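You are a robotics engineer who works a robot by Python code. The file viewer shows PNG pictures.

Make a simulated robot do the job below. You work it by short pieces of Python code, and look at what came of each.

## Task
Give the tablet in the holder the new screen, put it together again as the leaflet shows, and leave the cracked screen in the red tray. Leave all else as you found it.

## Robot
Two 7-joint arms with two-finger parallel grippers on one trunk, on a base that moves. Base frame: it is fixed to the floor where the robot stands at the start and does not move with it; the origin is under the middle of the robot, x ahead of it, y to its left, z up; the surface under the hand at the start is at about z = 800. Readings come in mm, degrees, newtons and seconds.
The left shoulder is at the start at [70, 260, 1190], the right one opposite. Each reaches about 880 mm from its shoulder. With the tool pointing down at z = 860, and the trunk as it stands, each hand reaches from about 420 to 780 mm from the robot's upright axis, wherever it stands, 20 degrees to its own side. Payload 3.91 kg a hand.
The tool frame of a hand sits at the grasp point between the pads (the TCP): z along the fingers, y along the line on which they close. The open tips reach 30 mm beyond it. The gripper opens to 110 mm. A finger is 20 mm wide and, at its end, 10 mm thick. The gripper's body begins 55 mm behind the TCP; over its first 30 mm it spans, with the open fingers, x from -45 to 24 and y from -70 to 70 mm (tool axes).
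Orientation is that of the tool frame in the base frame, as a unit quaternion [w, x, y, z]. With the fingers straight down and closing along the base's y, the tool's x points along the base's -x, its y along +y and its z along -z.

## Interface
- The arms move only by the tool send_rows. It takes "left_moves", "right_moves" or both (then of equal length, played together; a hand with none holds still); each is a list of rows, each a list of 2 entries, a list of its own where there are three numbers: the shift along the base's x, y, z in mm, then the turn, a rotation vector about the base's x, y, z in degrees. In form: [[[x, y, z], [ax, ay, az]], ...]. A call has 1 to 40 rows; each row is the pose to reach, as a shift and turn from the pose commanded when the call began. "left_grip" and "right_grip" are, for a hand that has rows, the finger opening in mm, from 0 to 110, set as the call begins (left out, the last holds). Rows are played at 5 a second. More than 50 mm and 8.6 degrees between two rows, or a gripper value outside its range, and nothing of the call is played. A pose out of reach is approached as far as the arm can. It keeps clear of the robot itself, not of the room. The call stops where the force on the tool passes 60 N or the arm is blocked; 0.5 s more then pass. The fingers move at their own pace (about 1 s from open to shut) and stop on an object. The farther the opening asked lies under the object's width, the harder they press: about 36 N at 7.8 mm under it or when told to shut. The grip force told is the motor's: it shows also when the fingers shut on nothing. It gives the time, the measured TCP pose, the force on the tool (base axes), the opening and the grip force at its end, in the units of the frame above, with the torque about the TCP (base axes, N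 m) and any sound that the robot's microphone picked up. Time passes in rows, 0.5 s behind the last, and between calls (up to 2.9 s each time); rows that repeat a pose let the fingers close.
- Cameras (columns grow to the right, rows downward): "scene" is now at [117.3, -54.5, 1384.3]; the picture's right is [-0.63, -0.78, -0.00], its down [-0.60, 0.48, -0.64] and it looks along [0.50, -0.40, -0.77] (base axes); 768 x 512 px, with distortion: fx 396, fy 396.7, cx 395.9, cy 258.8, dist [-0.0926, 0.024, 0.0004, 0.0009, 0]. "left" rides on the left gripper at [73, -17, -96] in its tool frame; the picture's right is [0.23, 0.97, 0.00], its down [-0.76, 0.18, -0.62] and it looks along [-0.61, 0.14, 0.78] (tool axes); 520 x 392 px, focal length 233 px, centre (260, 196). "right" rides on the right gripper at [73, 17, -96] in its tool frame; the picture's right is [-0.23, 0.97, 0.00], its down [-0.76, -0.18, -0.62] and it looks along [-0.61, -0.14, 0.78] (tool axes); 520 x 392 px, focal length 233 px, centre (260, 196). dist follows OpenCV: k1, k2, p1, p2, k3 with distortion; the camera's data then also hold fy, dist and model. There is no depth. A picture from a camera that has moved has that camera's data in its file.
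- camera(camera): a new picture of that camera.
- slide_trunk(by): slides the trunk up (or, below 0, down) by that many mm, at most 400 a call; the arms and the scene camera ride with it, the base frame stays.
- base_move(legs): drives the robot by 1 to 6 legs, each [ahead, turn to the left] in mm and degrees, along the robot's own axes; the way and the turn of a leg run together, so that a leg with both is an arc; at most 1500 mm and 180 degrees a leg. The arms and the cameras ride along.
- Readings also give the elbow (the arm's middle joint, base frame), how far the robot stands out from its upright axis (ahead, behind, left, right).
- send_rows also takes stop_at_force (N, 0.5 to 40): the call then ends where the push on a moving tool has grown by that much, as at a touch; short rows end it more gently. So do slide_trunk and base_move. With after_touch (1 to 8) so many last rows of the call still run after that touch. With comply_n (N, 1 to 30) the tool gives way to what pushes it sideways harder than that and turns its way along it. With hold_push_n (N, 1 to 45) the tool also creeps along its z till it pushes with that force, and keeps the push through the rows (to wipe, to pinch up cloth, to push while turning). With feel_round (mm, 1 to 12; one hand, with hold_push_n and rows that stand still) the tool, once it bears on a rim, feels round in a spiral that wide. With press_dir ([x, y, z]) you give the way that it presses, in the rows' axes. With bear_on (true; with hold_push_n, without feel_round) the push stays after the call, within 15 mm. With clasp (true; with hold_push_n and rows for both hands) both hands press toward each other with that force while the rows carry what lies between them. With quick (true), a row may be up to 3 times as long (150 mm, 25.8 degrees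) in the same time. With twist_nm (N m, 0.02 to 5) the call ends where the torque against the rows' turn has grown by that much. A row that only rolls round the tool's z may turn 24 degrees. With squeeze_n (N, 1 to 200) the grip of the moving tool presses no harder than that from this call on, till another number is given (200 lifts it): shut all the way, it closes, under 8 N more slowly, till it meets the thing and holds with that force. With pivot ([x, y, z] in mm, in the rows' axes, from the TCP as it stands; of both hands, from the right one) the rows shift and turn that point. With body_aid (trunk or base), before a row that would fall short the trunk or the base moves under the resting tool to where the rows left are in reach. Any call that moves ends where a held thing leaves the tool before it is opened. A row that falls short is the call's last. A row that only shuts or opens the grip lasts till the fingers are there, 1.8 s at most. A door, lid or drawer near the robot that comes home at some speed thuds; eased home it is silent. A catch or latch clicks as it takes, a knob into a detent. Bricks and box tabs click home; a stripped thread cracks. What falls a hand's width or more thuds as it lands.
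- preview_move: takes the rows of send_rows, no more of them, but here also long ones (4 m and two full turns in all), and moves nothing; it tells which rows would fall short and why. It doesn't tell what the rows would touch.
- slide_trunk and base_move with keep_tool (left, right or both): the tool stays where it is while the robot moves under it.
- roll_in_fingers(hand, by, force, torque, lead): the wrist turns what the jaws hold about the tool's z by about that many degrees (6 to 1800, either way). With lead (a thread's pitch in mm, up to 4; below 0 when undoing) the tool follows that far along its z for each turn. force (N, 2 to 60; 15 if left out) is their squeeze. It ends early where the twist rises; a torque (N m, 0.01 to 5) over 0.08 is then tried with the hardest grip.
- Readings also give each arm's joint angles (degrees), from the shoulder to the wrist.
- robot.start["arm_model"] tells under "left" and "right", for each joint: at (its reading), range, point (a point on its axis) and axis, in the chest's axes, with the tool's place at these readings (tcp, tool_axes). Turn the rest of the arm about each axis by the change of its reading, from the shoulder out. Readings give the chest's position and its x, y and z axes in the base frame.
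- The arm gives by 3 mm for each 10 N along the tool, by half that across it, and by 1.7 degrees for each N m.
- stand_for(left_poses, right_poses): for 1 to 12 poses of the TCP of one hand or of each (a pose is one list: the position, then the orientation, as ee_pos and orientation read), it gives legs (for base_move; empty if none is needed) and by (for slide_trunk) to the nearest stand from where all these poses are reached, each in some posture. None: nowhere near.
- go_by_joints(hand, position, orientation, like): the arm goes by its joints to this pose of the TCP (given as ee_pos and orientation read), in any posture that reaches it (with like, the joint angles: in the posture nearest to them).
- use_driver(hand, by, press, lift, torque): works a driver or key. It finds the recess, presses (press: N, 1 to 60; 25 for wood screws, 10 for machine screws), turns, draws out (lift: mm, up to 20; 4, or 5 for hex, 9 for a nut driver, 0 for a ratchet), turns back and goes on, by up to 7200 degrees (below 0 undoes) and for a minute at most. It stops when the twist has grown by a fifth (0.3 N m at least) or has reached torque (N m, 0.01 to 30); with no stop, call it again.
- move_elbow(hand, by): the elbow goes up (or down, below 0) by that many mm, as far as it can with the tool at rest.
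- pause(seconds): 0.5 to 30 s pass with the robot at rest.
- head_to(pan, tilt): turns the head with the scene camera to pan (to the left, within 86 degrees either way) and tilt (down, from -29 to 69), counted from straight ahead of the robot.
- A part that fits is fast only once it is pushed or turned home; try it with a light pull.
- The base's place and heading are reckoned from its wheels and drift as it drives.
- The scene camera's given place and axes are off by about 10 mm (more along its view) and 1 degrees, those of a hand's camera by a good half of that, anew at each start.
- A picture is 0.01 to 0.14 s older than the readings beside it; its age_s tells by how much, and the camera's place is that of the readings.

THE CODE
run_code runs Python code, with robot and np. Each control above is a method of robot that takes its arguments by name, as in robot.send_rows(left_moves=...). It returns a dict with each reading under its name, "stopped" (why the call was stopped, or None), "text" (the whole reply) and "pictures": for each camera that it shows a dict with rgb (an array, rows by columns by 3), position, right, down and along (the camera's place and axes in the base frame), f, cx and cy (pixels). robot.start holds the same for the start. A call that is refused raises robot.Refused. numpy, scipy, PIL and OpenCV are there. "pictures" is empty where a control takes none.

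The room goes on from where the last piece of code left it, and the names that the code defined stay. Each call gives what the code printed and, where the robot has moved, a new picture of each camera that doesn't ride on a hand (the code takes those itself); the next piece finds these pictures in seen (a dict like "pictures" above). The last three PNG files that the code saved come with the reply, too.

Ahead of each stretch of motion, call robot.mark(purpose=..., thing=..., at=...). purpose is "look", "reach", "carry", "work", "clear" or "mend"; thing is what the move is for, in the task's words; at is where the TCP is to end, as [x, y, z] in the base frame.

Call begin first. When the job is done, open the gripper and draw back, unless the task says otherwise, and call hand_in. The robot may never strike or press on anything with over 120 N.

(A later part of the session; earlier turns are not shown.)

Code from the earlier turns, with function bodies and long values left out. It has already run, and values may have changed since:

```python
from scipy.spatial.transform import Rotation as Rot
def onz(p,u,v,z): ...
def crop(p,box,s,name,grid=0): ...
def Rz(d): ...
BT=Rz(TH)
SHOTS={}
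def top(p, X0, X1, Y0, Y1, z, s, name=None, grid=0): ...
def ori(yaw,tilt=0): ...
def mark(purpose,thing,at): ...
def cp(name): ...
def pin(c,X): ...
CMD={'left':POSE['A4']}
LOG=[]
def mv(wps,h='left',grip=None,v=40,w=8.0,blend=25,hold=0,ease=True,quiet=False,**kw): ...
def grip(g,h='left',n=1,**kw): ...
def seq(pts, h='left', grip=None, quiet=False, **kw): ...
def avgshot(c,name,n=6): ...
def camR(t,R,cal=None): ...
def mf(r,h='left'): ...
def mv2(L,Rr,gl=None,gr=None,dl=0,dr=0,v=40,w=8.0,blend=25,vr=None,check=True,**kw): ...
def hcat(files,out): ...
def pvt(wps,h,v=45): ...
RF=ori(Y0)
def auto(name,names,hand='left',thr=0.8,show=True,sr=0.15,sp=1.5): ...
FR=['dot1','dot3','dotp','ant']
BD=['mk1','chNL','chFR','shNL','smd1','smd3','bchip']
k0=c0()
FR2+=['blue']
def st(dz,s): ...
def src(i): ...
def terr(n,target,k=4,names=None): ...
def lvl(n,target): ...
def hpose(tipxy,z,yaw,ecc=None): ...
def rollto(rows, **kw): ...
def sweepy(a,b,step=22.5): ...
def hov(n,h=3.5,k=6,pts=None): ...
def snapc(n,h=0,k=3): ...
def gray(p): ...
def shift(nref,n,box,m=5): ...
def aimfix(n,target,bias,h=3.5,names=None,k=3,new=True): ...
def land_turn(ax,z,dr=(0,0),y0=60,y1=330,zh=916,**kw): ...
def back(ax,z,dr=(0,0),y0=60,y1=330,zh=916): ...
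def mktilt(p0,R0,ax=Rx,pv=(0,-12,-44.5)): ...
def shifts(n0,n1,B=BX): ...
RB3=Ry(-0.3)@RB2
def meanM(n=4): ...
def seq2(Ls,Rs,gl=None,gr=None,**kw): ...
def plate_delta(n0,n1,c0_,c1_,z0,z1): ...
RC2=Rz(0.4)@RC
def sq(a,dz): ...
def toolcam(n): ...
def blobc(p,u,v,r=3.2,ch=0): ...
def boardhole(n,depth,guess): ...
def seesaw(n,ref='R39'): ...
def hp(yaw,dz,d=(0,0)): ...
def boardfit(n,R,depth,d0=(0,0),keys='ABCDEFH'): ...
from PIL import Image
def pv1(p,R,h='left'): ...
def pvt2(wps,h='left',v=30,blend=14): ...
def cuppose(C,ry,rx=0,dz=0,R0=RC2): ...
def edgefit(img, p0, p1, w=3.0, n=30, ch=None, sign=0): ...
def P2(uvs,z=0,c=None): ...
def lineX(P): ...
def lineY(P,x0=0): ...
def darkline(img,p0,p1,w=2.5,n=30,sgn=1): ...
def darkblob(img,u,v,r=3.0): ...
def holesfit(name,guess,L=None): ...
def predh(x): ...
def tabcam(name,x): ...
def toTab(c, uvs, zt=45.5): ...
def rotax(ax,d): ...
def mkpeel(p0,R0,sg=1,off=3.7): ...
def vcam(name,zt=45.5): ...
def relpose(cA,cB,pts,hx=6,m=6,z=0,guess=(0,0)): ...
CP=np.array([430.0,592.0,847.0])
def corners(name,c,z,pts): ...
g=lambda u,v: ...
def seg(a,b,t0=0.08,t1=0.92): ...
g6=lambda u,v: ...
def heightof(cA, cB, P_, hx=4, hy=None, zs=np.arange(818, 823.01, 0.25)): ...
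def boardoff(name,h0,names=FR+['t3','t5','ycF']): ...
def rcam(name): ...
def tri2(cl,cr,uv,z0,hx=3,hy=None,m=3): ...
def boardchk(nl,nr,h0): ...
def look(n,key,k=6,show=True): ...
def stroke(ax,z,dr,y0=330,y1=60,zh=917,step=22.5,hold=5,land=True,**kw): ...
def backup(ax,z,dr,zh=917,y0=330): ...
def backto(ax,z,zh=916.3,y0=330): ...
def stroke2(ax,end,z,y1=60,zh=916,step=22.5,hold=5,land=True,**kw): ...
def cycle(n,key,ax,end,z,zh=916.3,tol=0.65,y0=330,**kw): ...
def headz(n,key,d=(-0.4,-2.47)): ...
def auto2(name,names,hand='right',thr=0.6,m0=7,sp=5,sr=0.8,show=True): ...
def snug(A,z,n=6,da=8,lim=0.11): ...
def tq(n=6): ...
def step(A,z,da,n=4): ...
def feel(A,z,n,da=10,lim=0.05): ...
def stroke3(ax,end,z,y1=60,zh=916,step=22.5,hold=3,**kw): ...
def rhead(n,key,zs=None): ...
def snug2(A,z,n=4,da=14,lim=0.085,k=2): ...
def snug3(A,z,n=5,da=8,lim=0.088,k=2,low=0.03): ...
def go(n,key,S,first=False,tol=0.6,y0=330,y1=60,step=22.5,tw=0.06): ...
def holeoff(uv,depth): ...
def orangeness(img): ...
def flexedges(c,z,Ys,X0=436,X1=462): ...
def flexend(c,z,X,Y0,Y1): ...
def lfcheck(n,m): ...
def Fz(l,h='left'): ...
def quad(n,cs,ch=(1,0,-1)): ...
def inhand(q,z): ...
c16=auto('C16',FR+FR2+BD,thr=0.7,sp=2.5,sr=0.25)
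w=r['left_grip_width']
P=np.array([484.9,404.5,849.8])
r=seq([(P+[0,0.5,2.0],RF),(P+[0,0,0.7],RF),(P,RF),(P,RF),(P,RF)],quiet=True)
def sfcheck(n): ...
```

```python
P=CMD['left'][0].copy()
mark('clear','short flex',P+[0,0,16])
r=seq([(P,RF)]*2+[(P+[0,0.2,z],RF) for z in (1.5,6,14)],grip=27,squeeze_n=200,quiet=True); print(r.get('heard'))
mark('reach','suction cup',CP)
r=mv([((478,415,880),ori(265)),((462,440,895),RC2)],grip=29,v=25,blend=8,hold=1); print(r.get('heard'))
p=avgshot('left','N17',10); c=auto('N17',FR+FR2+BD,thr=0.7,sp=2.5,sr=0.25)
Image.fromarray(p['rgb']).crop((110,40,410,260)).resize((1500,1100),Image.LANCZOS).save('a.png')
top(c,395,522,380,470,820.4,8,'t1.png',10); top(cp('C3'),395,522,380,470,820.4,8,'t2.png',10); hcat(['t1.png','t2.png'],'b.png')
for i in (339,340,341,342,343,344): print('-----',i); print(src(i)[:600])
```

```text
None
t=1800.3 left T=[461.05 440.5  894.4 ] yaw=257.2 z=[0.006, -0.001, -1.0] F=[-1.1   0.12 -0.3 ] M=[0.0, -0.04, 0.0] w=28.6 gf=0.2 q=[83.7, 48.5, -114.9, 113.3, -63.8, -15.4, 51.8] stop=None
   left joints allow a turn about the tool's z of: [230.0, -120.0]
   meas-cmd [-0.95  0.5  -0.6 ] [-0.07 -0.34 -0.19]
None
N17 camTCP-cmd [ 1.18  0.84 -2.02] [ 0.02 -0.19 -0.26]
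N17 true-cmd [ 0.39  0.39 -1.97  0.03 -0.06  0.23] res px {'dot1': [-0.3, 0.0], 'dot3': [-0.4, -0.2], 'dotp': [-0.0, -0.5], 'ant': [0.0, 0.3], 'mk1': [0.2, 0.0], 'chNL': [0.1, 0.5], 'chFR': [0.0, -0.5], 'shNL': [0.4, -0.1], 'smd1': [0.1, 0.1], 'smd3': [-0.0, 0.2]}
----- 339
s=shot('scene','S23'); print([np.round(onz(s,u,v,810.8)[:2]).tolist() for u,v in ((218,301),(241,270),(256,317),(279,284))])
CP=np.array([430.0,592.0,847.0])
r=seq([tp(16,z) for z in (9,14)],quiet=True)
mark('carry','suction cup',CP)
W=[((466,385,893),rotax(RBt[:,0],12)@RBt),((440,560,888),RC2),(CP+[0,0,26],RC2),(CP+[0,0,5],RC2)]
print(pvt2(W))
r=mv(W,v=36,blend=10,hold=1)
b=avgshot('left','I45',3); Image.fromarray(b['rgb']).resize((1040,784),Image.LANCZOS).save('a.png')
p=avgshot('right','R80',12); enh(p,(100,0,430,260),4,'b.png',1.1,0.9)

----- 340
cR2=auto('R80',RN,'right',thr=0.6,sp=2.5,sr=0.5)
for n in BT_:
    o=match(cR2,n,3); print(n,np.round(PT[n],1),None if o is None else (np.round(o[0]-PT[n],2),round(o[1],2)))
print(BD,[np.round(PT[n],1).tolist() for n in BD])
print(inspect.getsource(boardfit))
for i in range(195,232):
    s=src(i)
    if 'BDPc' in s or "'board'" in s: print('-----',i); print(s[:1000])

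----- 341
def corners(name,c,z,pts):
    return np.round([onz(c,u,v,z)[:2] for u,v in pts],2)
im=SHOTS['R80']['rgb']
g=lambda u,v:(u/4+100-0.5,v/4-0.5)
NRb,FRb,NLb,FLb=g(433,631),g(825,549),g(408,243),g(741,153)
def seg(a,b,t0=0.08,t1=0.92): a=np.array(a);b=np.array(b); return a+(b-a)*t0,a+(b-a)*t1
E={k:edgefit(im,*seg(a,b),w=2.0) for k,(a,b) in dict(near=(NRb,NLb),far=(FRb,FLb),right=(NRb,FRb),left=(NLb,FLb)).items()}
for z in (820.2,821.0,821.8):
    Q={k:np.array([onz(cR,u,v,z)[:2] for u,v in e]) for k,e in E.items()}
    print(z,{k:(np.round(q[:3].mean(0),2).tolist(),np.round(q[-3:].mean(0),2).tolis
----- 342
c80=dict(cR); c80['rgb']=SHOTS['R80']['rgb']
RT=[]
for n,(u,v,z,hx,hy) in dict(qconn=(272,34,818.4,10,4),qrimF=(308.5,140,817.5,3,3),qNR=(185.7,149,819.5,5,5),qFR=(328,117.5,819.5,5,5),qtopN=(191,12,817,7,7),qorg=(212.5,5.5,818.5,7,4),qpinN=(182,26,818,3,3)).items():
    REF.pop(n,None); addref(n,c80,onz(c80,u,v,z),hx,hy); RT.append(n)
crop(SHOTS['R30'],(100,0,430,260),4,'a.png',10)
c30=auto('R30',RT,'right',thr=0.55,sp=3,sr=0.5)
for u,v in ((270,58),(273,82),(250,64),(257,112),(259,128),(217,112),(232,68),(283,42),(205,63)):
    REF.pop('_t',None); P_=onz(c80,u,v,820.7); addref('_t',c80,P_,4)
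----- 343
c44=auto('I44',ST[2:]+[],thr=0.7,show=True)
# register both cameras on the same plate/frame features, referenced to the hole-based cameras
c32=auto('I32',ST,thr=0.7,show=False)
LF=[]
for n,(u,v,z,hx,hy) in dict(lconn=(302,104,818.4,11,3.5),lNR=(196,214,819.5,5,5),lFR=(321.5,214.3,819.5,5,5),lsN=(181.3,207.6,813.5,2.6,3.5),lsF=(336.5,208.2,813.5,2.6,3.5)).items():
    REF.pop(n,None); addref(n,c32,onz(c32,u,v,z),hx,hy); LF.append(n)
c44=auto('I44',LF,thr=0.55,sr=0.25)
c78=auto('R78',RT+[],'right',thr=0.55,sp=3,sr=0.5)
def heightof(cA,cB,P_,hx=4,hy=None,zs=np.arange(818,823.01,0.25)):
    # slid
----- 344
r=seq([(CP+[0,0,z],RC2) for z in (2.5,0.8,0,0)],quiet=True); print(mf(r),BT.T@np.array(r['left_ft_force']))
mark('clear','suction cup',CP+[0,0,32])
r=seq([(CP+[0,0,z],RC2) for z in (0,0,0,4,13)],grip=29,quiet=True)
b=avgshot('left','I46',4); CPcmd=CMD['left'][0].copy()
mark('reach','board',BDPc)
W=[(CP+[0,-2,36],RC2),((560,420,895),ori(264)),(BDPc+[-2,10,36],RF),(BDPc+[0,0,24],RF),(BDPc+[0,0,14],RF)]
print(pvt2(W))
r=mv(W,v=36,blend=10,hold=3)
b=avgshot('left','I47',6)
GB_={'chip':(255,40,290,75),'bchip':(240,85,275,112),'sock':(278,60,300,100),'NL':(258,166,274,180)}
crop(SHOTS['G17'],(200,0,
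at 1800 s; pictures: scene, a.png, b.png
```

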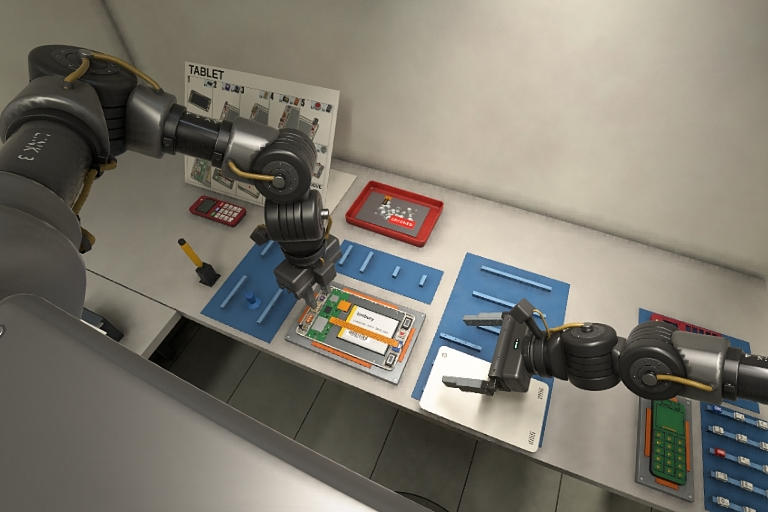

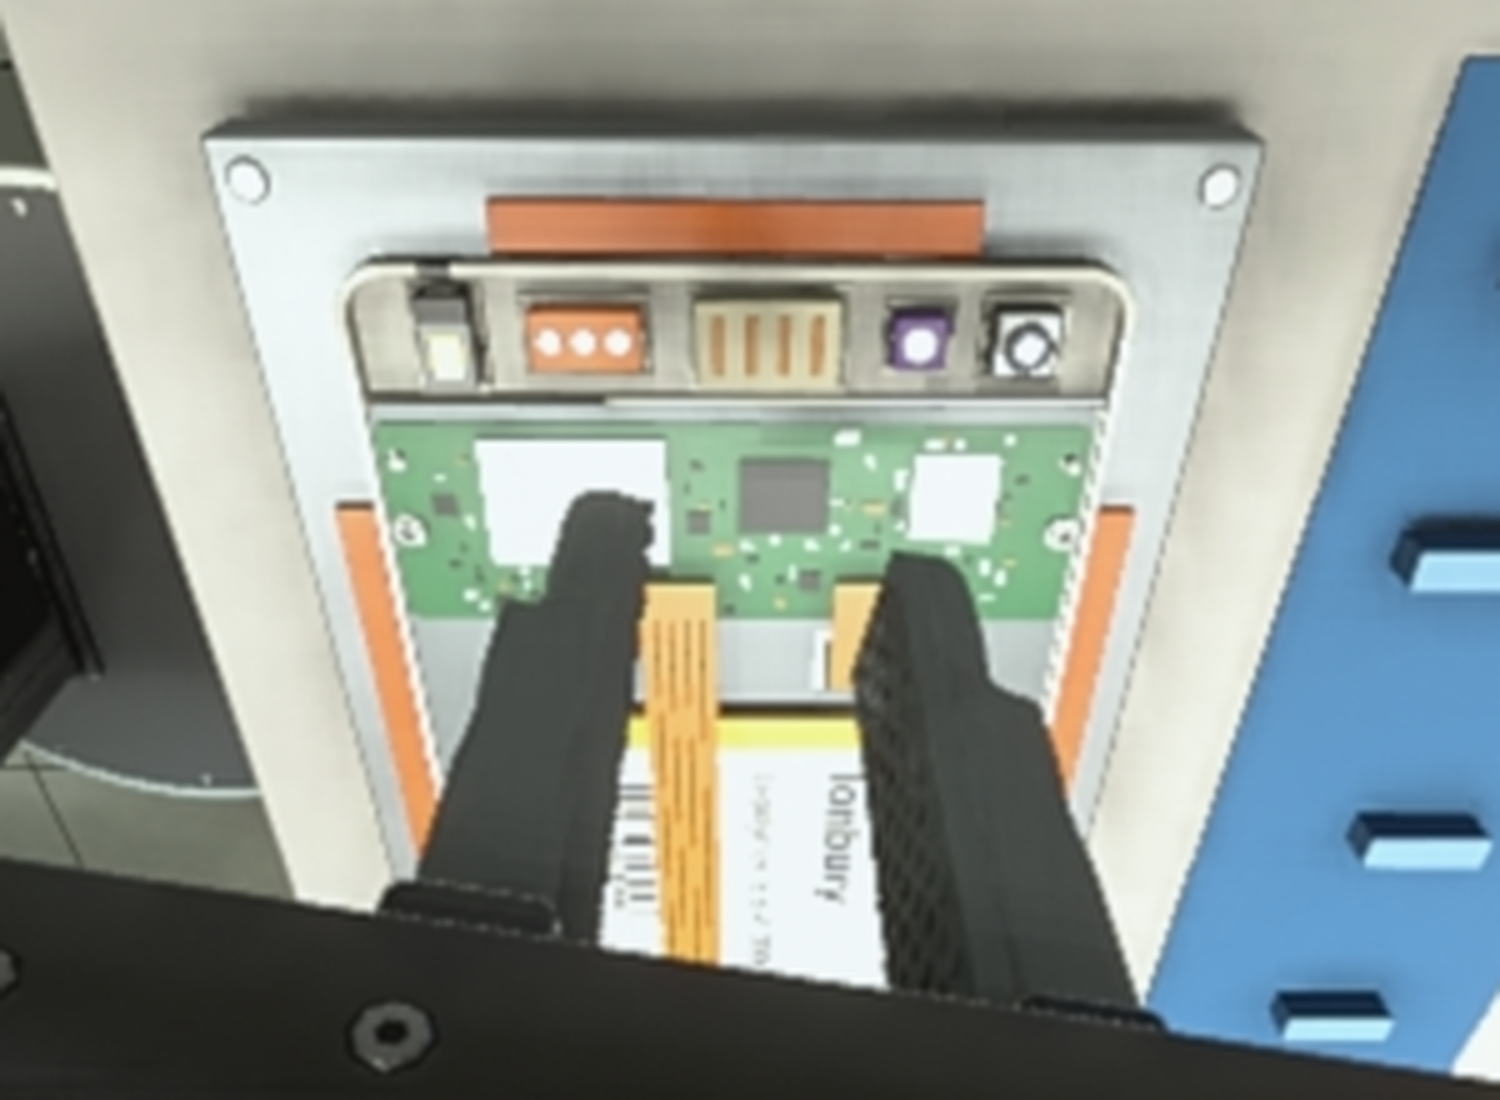

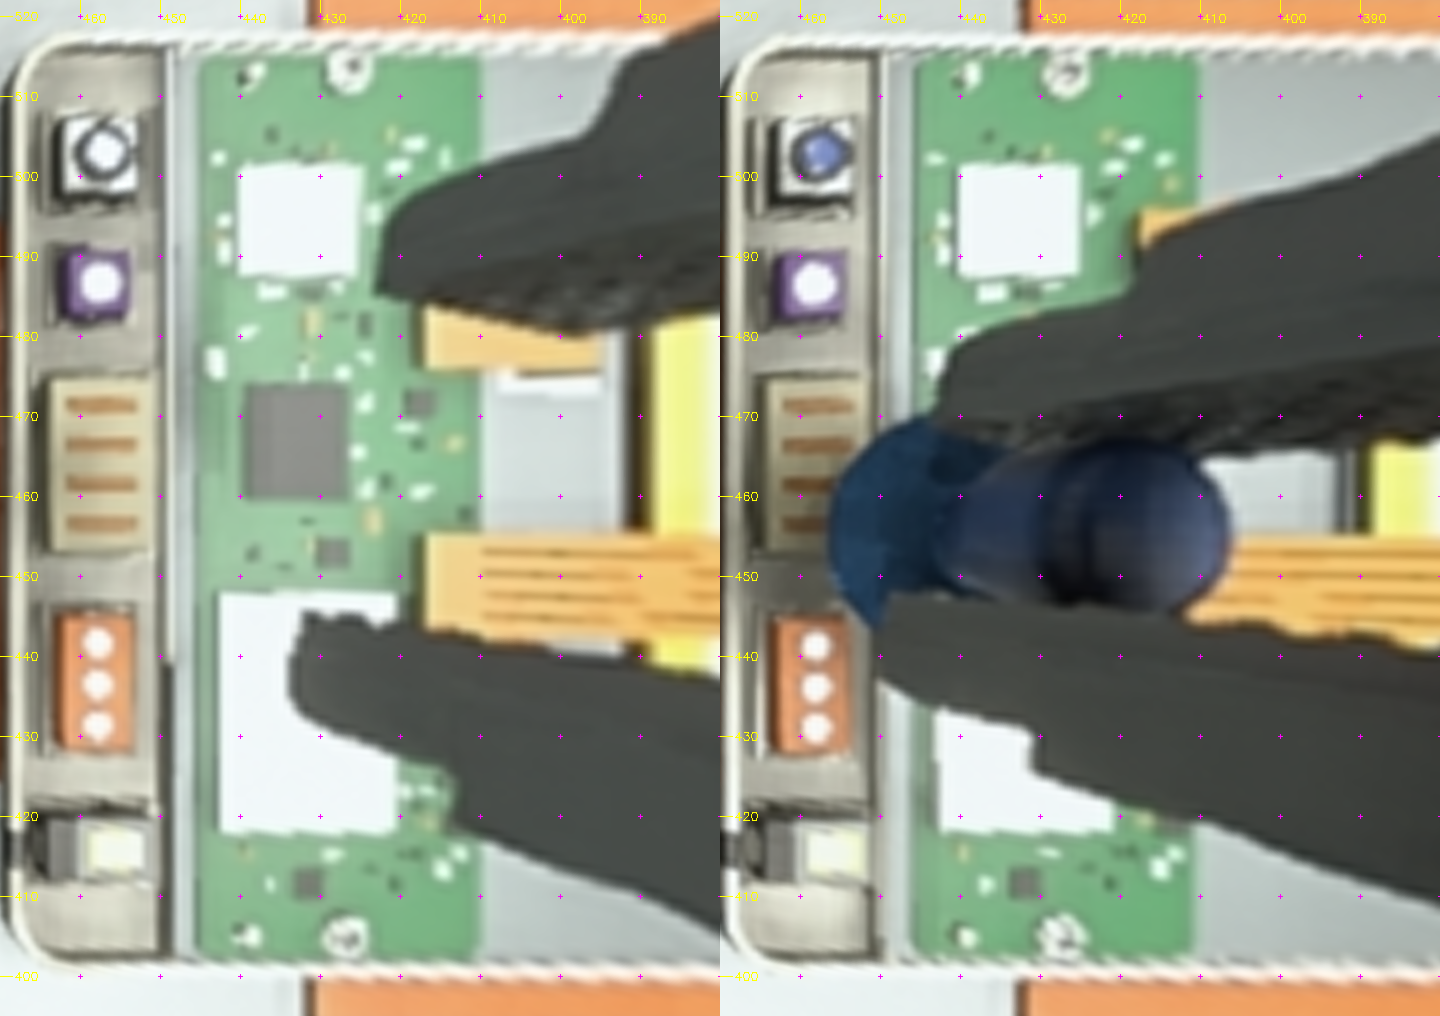

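```python
W=[((440,560,896),RC2),(CP+[0,-0.5,40],RC2),(CP+[0,-0.5,13],RC2)]
r=mv(W,v=32,blend=10,hold=2)
p=avgshot('left','N18',6)
crop(p,(215,110,315,230),6,'t1.png',10); crop(SHOTS['I46'],(215,110,315,230),6,'t2.png',10); hcat(['t1.png','t2.png'],'a.png')
shifts('I46','N18',{'cup':(243,125,280,195),'rail':(150,90,380,125)})
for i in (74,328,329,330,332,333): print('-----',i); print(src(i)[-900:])
```

```text
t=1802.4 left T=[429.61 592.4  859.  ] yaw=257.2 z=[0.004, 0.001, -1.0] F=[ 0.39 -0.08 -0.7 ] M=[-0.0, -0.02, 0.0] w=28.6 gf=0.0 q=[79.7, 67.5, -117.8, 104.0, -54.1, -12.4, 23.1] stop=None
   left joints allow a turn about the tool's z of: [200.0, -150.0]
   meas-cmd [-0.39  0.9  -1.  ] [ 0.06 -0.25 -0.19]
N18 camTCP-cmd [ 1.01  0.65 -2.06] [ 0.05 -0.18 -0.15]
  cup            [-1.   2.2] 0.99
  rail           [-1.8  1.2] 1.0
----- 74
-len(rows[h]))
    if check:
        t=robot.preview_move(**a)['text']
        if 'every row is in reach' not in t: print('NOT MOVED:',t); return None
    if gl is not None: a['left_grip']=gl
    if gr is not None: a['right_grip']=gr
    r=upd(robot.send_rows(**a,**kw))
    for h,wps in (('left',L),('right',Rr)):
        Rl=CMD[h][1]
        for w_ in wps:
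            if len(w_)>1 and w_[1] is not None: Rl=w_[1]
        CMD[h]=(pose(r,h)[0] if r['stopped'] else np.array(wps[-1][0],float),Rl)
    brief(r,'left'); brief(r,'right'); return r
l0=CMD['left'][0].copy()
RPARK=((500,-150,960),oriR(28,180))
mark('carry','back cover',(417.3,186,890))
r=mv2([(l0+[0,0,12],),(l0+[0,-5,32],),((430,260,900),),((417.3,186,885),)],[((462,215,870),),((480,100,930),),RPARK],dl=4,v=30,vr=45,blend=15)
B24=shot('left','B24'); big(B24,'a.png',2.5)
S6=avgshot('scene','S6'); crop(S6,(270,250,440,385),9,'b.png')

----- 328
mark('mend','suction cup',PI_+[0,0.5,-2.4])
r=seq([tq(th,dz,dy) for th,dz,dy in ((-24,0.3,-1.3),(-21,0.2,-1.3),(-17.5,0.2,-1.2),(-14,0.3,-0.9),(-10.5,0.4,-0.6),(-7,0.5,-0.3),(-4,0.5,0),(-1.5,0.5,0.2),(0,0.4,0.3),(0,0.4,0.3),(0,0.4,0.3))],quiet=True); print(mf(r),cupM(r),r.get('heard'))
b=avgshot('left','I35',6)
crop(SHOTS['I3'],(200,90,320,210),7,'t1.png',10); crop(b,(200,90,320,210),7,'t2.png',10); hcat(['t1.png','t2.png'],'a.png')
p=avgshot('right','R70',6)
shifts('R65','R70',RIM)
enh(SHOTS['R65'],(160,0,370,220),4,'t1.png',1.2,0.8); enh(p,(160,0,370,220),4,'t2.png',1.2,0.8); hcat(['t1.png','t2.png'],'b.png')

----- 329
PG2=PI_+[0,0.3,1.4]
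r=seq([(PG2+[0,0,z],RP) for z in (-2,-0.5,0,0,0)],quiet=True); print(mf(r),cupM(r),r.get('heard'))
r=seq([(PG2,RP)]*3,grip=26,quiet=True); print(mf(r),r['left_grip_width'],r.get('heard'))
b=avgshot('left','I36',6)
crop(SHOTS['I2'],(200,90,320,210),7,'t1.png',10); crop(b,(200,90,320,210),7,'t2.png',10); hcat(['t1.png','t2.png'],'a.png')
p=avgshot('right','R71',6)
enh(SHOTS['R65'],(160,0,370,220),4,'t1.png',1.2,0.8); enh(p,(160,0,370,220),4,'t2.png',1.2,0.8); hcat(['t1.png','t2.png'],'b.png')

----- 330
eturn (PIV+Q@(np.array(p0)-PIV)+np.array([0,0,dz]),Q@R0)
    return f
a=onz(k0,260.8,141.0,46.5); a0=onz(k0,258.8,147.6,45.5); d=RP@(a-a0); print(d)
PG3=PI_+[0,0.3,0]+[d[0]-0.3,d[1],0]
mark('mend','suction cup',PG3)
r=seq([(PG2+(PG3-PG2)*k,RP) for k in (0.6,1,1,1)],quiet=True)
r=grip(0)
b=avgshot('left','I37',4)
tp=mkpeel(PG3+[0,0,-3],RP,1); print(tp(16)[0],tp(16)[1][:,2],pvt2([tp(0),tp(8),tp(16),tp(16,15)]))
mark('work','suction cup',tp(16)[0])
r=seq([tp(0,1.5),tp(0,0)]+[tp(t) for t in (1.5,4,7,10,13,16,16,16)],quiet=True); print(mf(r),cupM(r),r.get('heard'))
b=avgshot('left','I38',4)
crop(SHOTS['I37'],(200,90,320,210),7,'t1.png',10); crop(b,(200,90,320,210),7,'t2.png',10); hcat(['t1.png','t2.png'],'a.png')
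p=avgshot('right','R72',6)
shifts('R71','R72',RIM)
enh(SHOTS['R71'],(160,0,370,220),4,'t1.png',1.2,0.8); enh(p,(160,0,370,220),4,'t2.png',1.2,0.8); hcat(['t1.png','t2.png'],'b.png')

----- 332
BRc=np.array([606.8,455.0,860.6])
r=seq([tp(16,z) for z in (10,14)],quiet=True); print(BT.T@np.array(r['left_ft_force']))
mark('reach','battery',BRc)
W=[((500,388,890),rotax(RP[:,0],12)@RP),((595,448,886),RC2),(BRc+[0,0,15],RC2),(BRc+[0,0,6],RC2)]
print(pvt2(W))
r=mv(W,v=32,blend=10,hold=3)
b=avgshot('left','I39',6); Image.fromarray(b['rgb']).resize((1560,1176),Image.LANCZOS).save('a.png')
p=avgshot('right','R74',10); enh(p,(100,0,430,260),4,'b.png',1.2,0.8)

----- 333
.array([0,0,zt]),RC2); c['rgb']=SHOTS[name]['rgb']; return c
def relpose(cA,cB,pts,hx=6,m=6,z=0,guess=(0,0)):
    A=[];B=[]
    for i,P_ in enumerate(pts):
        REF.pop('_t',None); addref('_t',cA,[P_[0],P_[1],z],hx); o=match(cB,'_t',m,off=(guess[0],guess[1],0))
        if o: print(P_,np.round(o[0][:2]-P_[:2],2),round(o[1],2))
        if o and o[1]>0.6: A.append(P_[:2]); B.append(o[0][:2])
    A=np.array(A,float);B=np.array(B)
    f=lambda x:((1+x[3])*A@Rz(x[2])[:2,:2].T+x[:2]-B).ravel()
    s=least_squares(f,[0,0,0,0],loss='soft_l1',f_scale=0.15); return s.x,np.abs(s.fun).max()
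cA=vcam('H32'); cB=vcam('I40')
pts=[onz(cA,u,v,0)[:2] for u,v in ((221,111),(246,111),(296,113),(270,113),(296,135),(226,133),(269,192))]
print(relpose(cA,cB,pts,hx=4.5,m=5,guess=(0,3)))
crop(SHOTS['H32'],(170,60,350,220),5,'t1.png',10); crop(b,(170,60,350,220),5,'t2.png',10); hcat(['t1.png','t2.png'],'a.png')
at 1802 s; pictures: scene, a.png
```

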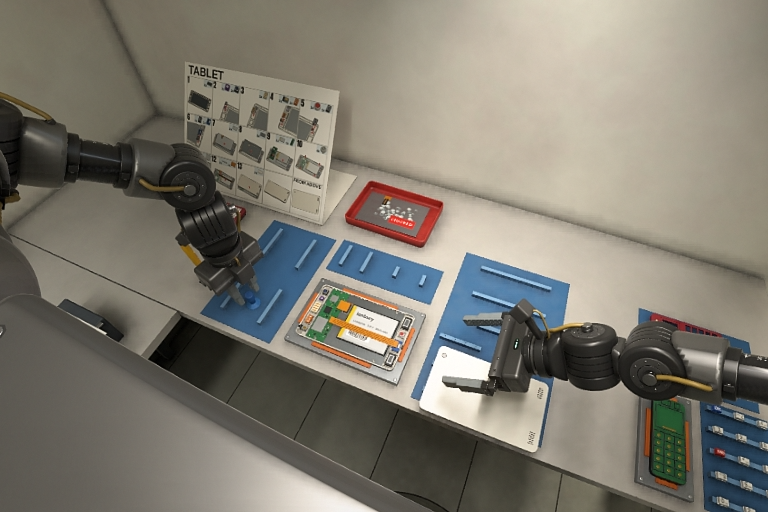

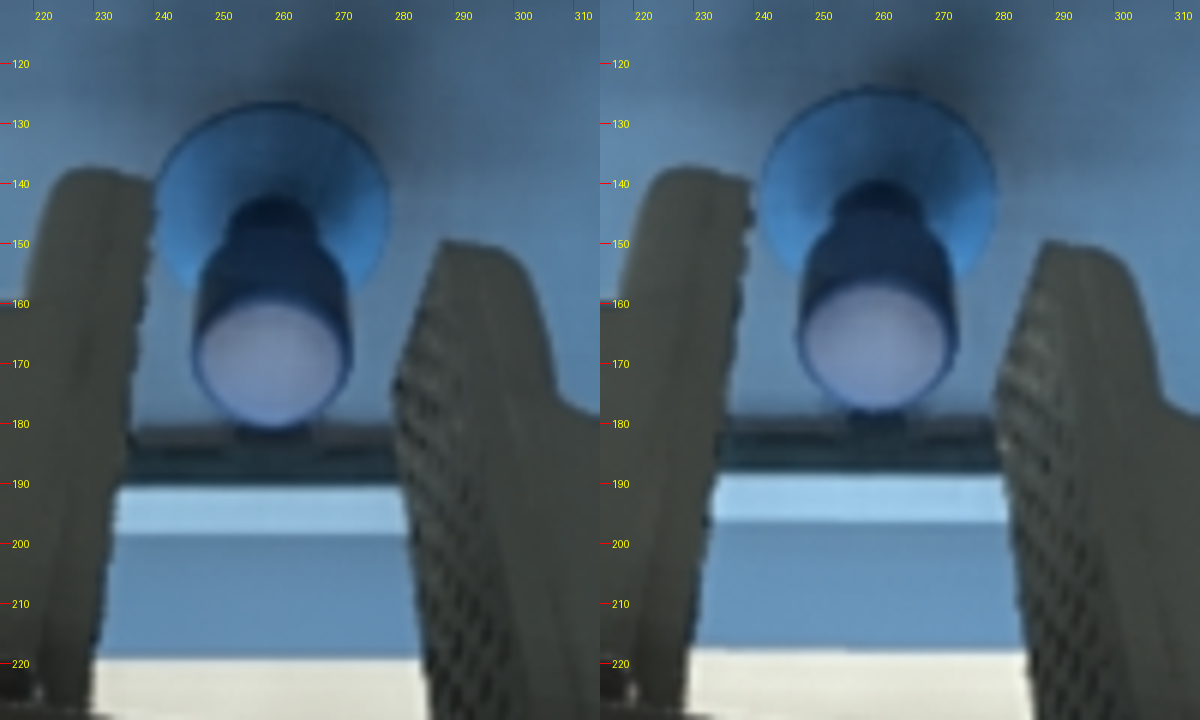

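```python
for n,uv in (('N18',(258.3,143.6)),('I46',(259.2,141.3))):
    for z in (55.5,56.5,57.5): print(n,z,onz(k0,*uv,z))
p=avgshot('right','R112',10); Image.fromarray(p['rgb']).resize((1560,1176),Image.LANCZOS).save('a.png')
s=avgshot('scene','S25',6); crop(s,(400,290,580,470),7,'b.png',10)
Image.fromarray(SHOTS['B25']['rgb']).resize((1300,980),Image.LANCZOS).save('c.png')
```

```text
N18 55.5 [-3.26 -1.29 55.5 ]
N18 56.5 [-3.76 -1.19 56.5 ]
N18 57.5 [-4.25 -1.09 57.5 ]
I46 55.5 [-1.3  -1.04 55.5 ]
I46 56.5 [-1.79 -0.93 56.5 ]
I46 57.5 [-2.27 -0.83 57.5 ]
at 1802 s; pictures: a.png, b.png, c.png
```

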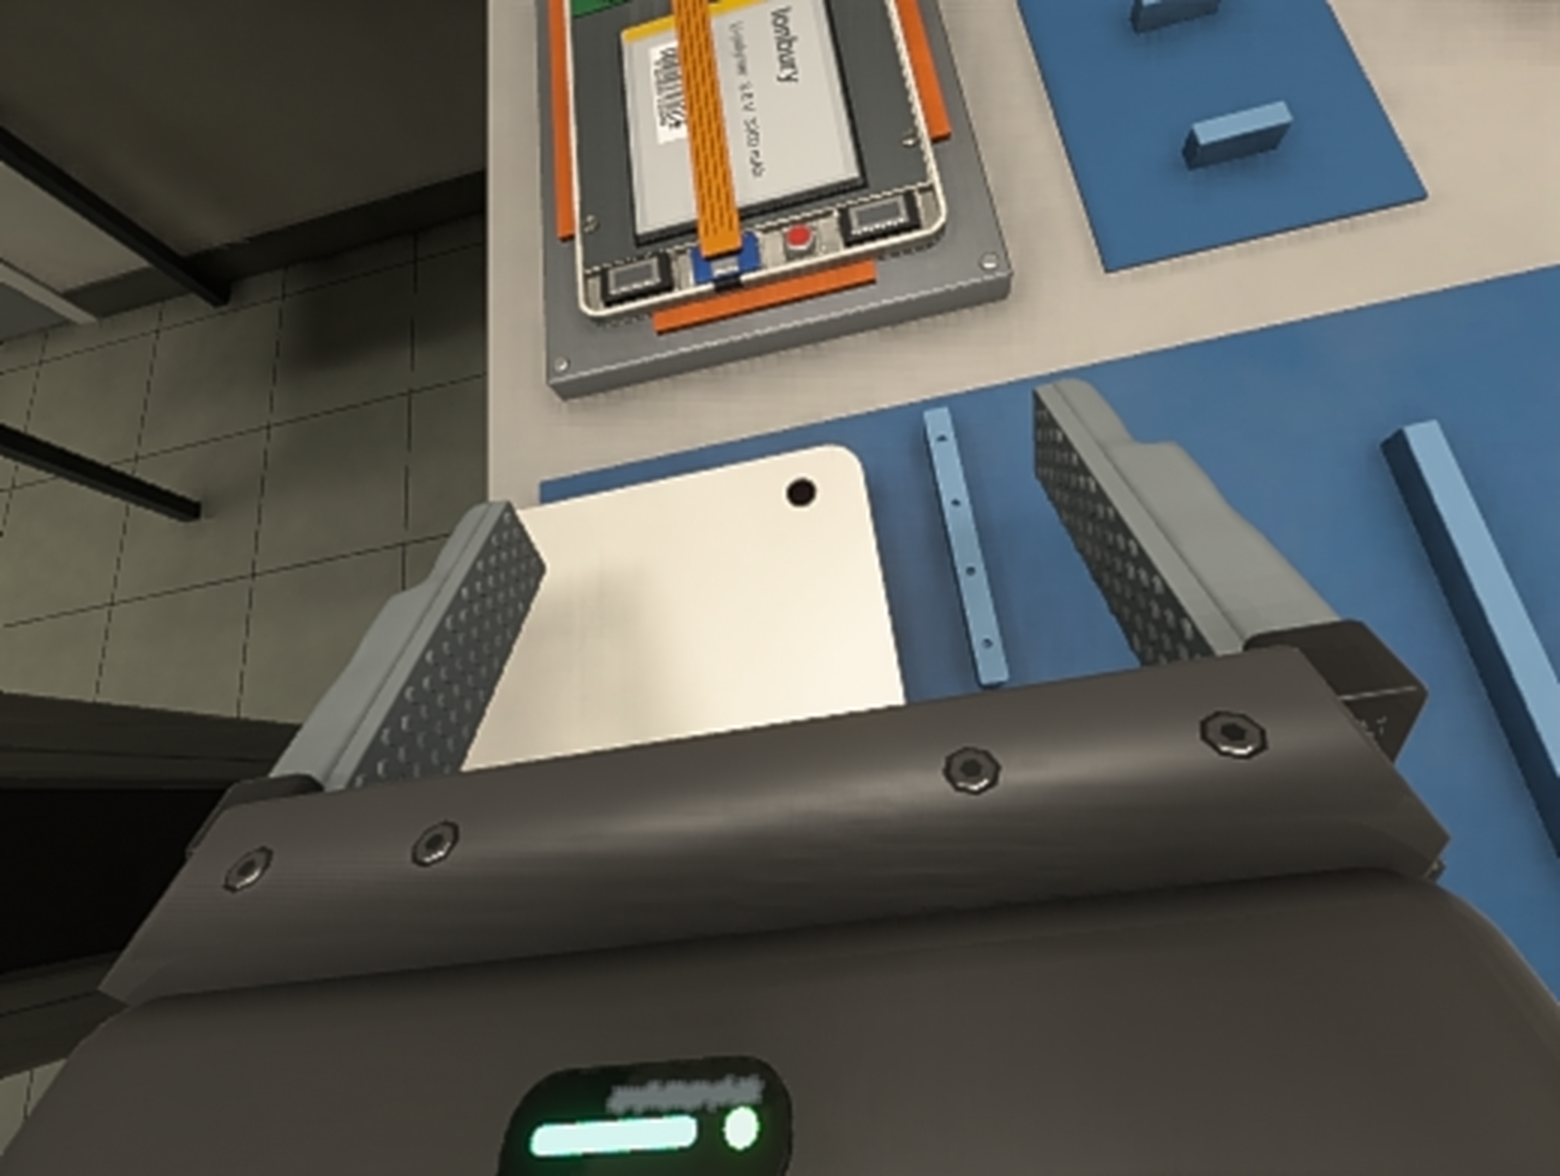

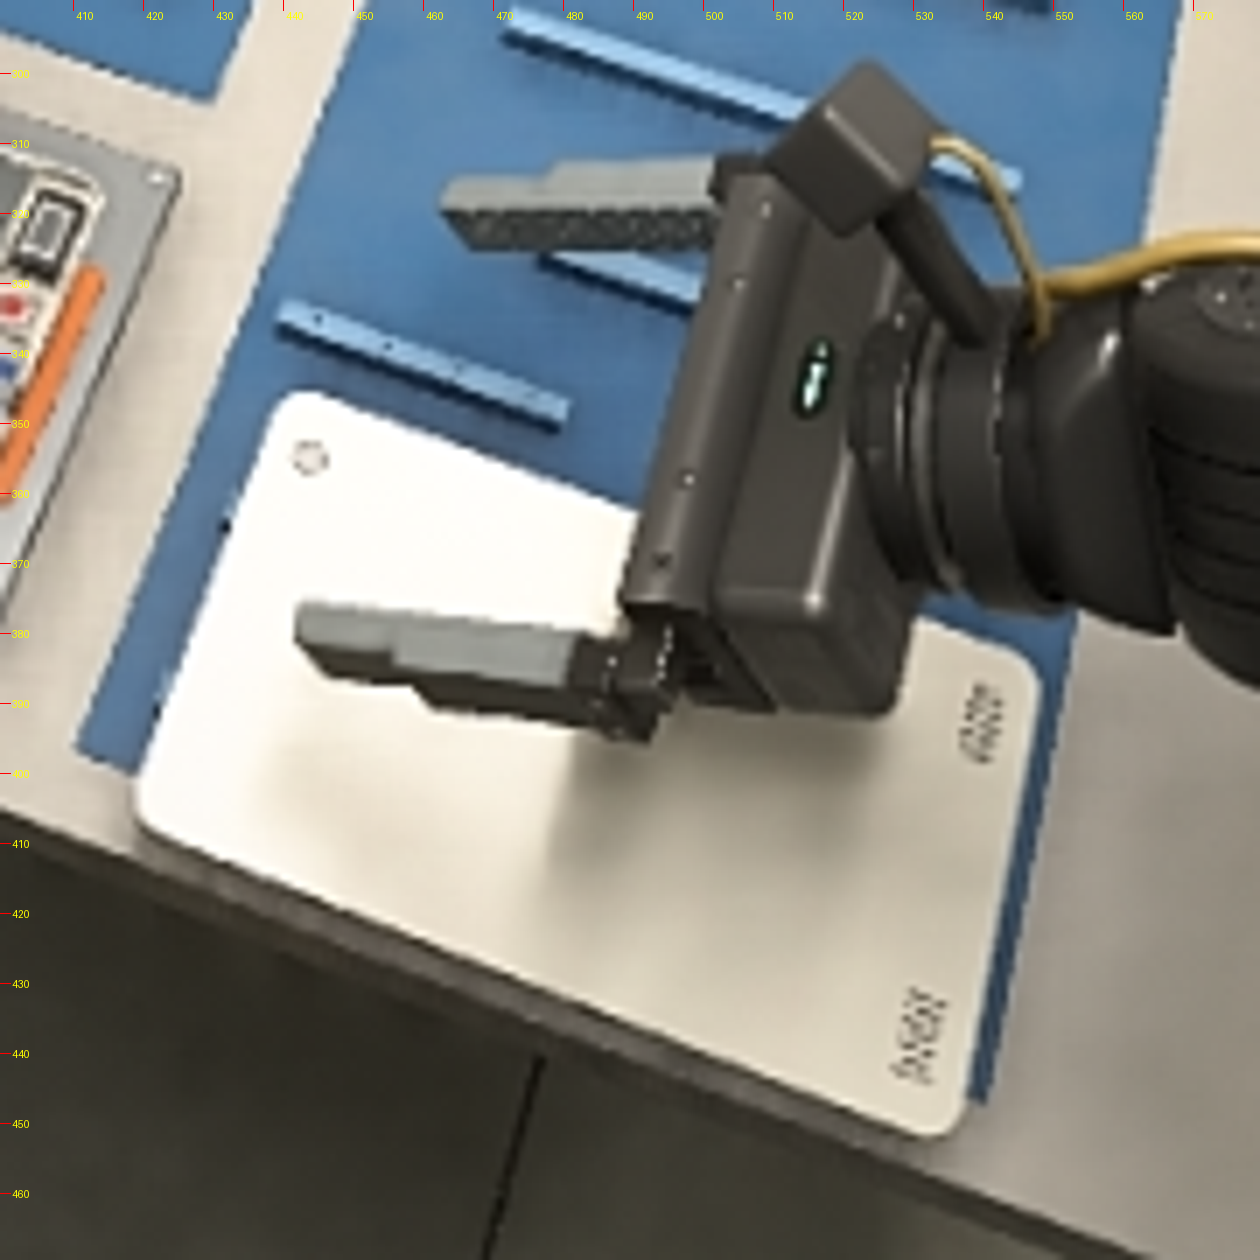

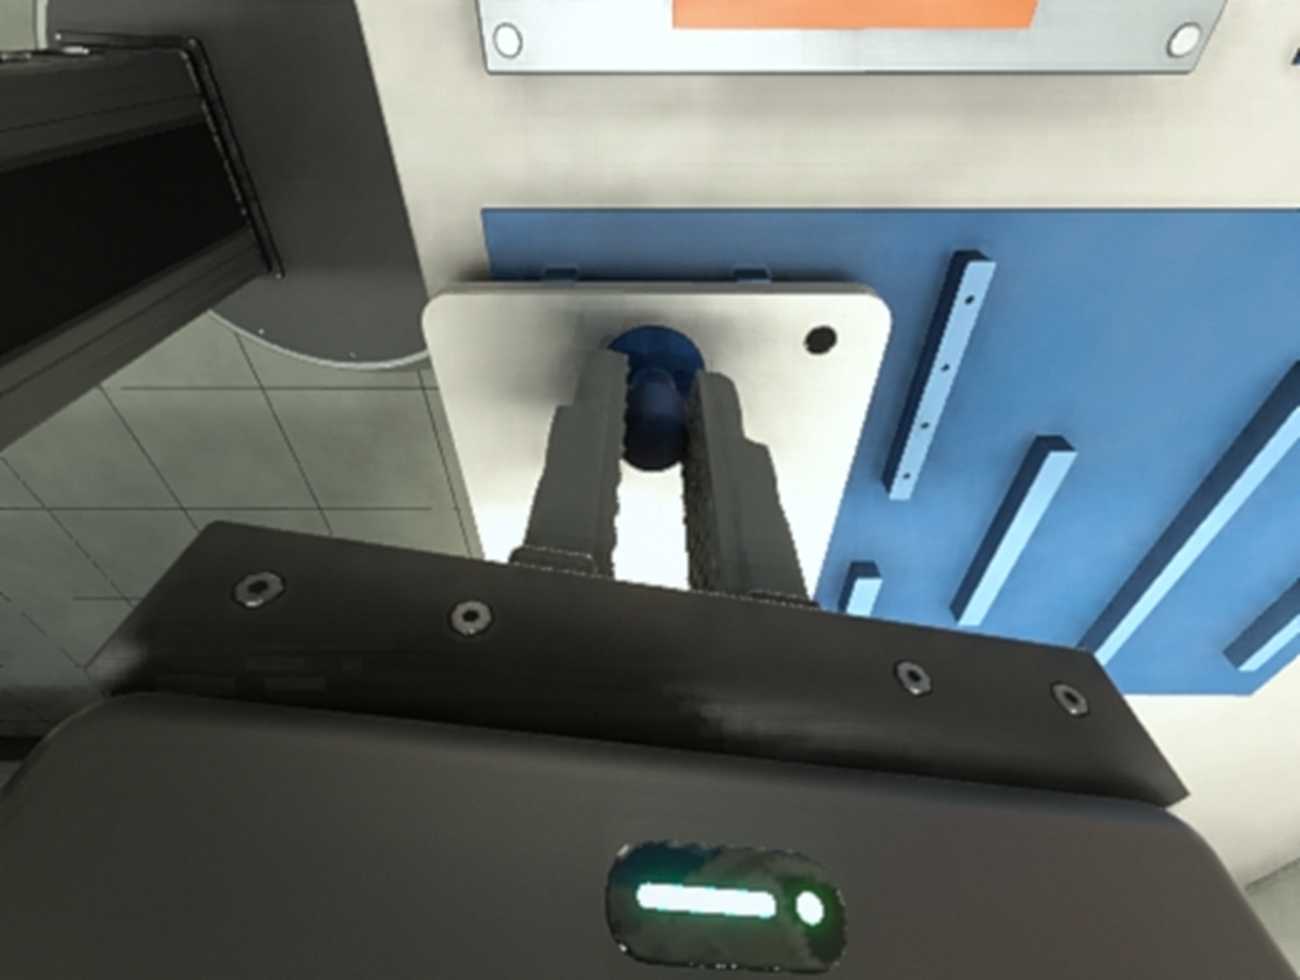

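```python
P=CMD['left'][0]+[-0.8,-1.8,0]; P[2]=847.6
r=seq([(P+[0.3,0.6,9],RC2),(P+[0,0,4],RC2),(P+[0,0,1],RC2),(P,RC2),(P,RC2)],quiet=True)
r=grip(0,squeeze_n=200)
p=avgshot('left','N19',6)
crop(p,(215,110,315,230),6,'t1.png',10); crop(SHOTS['I45'],(215,110,315,230),6,'t2.png',10); crop(SHOTS['I39'],(215,110,315,230),6,'t3.png',10); hcat(['t1.png','t2.png','t3.png'],'a.png')
RS=np.array([590,110,915.]); RBS=Rz(18)@RB3
WR=[((490,140,900),Rz(5)@RB3),(RS,RBS)]
print(pvt(WR,'right'))
cc=camR(RS,RBS); print([pin(cc,np.array(q)).round() for q in ((397,266,818),(520,266,818),(520,469,818),(397,469,818))])
```

```text
t=1804.2 left T=[429.61 589.85 847.1 ] yaw=257.3 z=[0.006, 0.001, -1.0] F=[1.14 0.08 0.4 ] M=[-0.05, -0.06, 0.04] w=16.4 gf=36.4 q=[77.8, 66.5, -117.9, 102.9, -52.2, -13.1, 22.9] stop=None
   left joints allow a turn about the tool's z of: [200.0, -150.0]
N19 camTCP-cmd [ 1.58  0.63 -2.38] [-0.01 -0.33 -0.1 ]
every row is in reach
[array([148.,  81.]), array([238.,  81.]), array([267., -41.]), array([188., -32.])]
at 1804 s; pictures: scene, a.png
```

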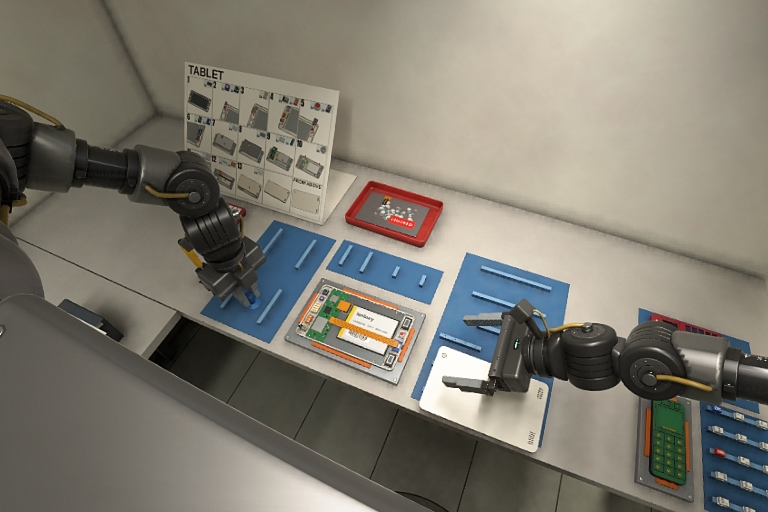

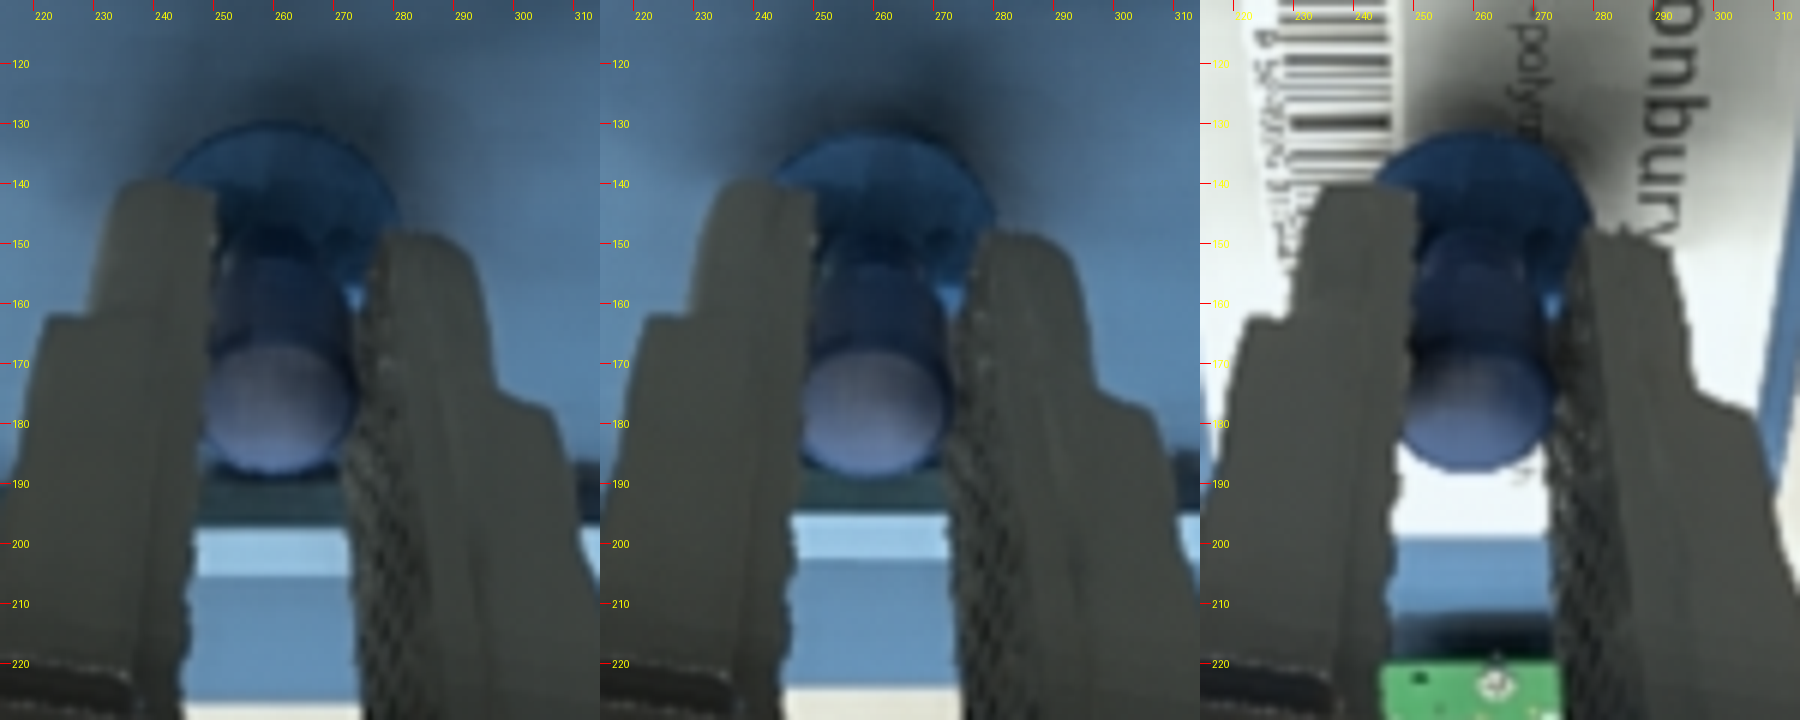

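```python
RS=np.array([610,120,910.]); RBS=Rz(22)@RB3
WR=[((500,140,900),Rz(6)@RB3),(RS,RBS)]
CV=np.array([418.5,152.0,863.2])
mark('reach','back cover',CV)
W=[(P+[0,0,14],RC2),((432,565,888),RC2),((425,250,893),RC2),(CV+[0,0,24],RC2),(CV+[0,0,8],RC2)]
r=mv2(W,WR,v=36,vr=26,blend=10)
r=seq([(CV+[0,0,8],RC2)]*1,quiet=True)
p=avgshot('left','N20',10); Image.fromarray(p['rgb']).resize((1300,980),Image.LANCZOS).save('a.png')
p=avgshot('right','R113',12); crop(p,(110,0,330,140),6,'b.png',10)
```

```text
t=1807.5 left T=[418.56 152.85 869.1 ] yaw=257.2 z=[0.0, 0.0, -1.0] F=[0.29 0.45 0.2 ] M=[-0.01, -0.01, 0.0] w=16.4 gf=36.0 q=[80.1, 3.1, -114.4, 103.6, -67.8, -15.3, 89.4] stop=None
   left joints allow a turn about the tool's z of: [270.0, -80.0]
   right joints allow a turn about the tool's z of: [340.0, -80.0]
t=1807.5 right T=[608.86 119.21 909.3 ] yaw=291.5 z=[-0.307, 0.77, -0.559] F=[ 0.22  1.08 -0.5 ] M=[-0.01, -0.02, -0.02] w=109.8 gf=0.0 q=[75.7, 4.0, -122.9, 44.3, -13.9, 59.1, -128.5] stop=None
   left joints allow a turn about the tool's z of: [270.0, -80.0]
   right joints allow a turn about the tool's z of: [340.0, -80.0]
N20 camTCP-cmd [ 1.51  0.58 -2.78] [-0.01 -0.09 -0.09]
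at 1808 s; pictures: scene, a.png, b.png
```

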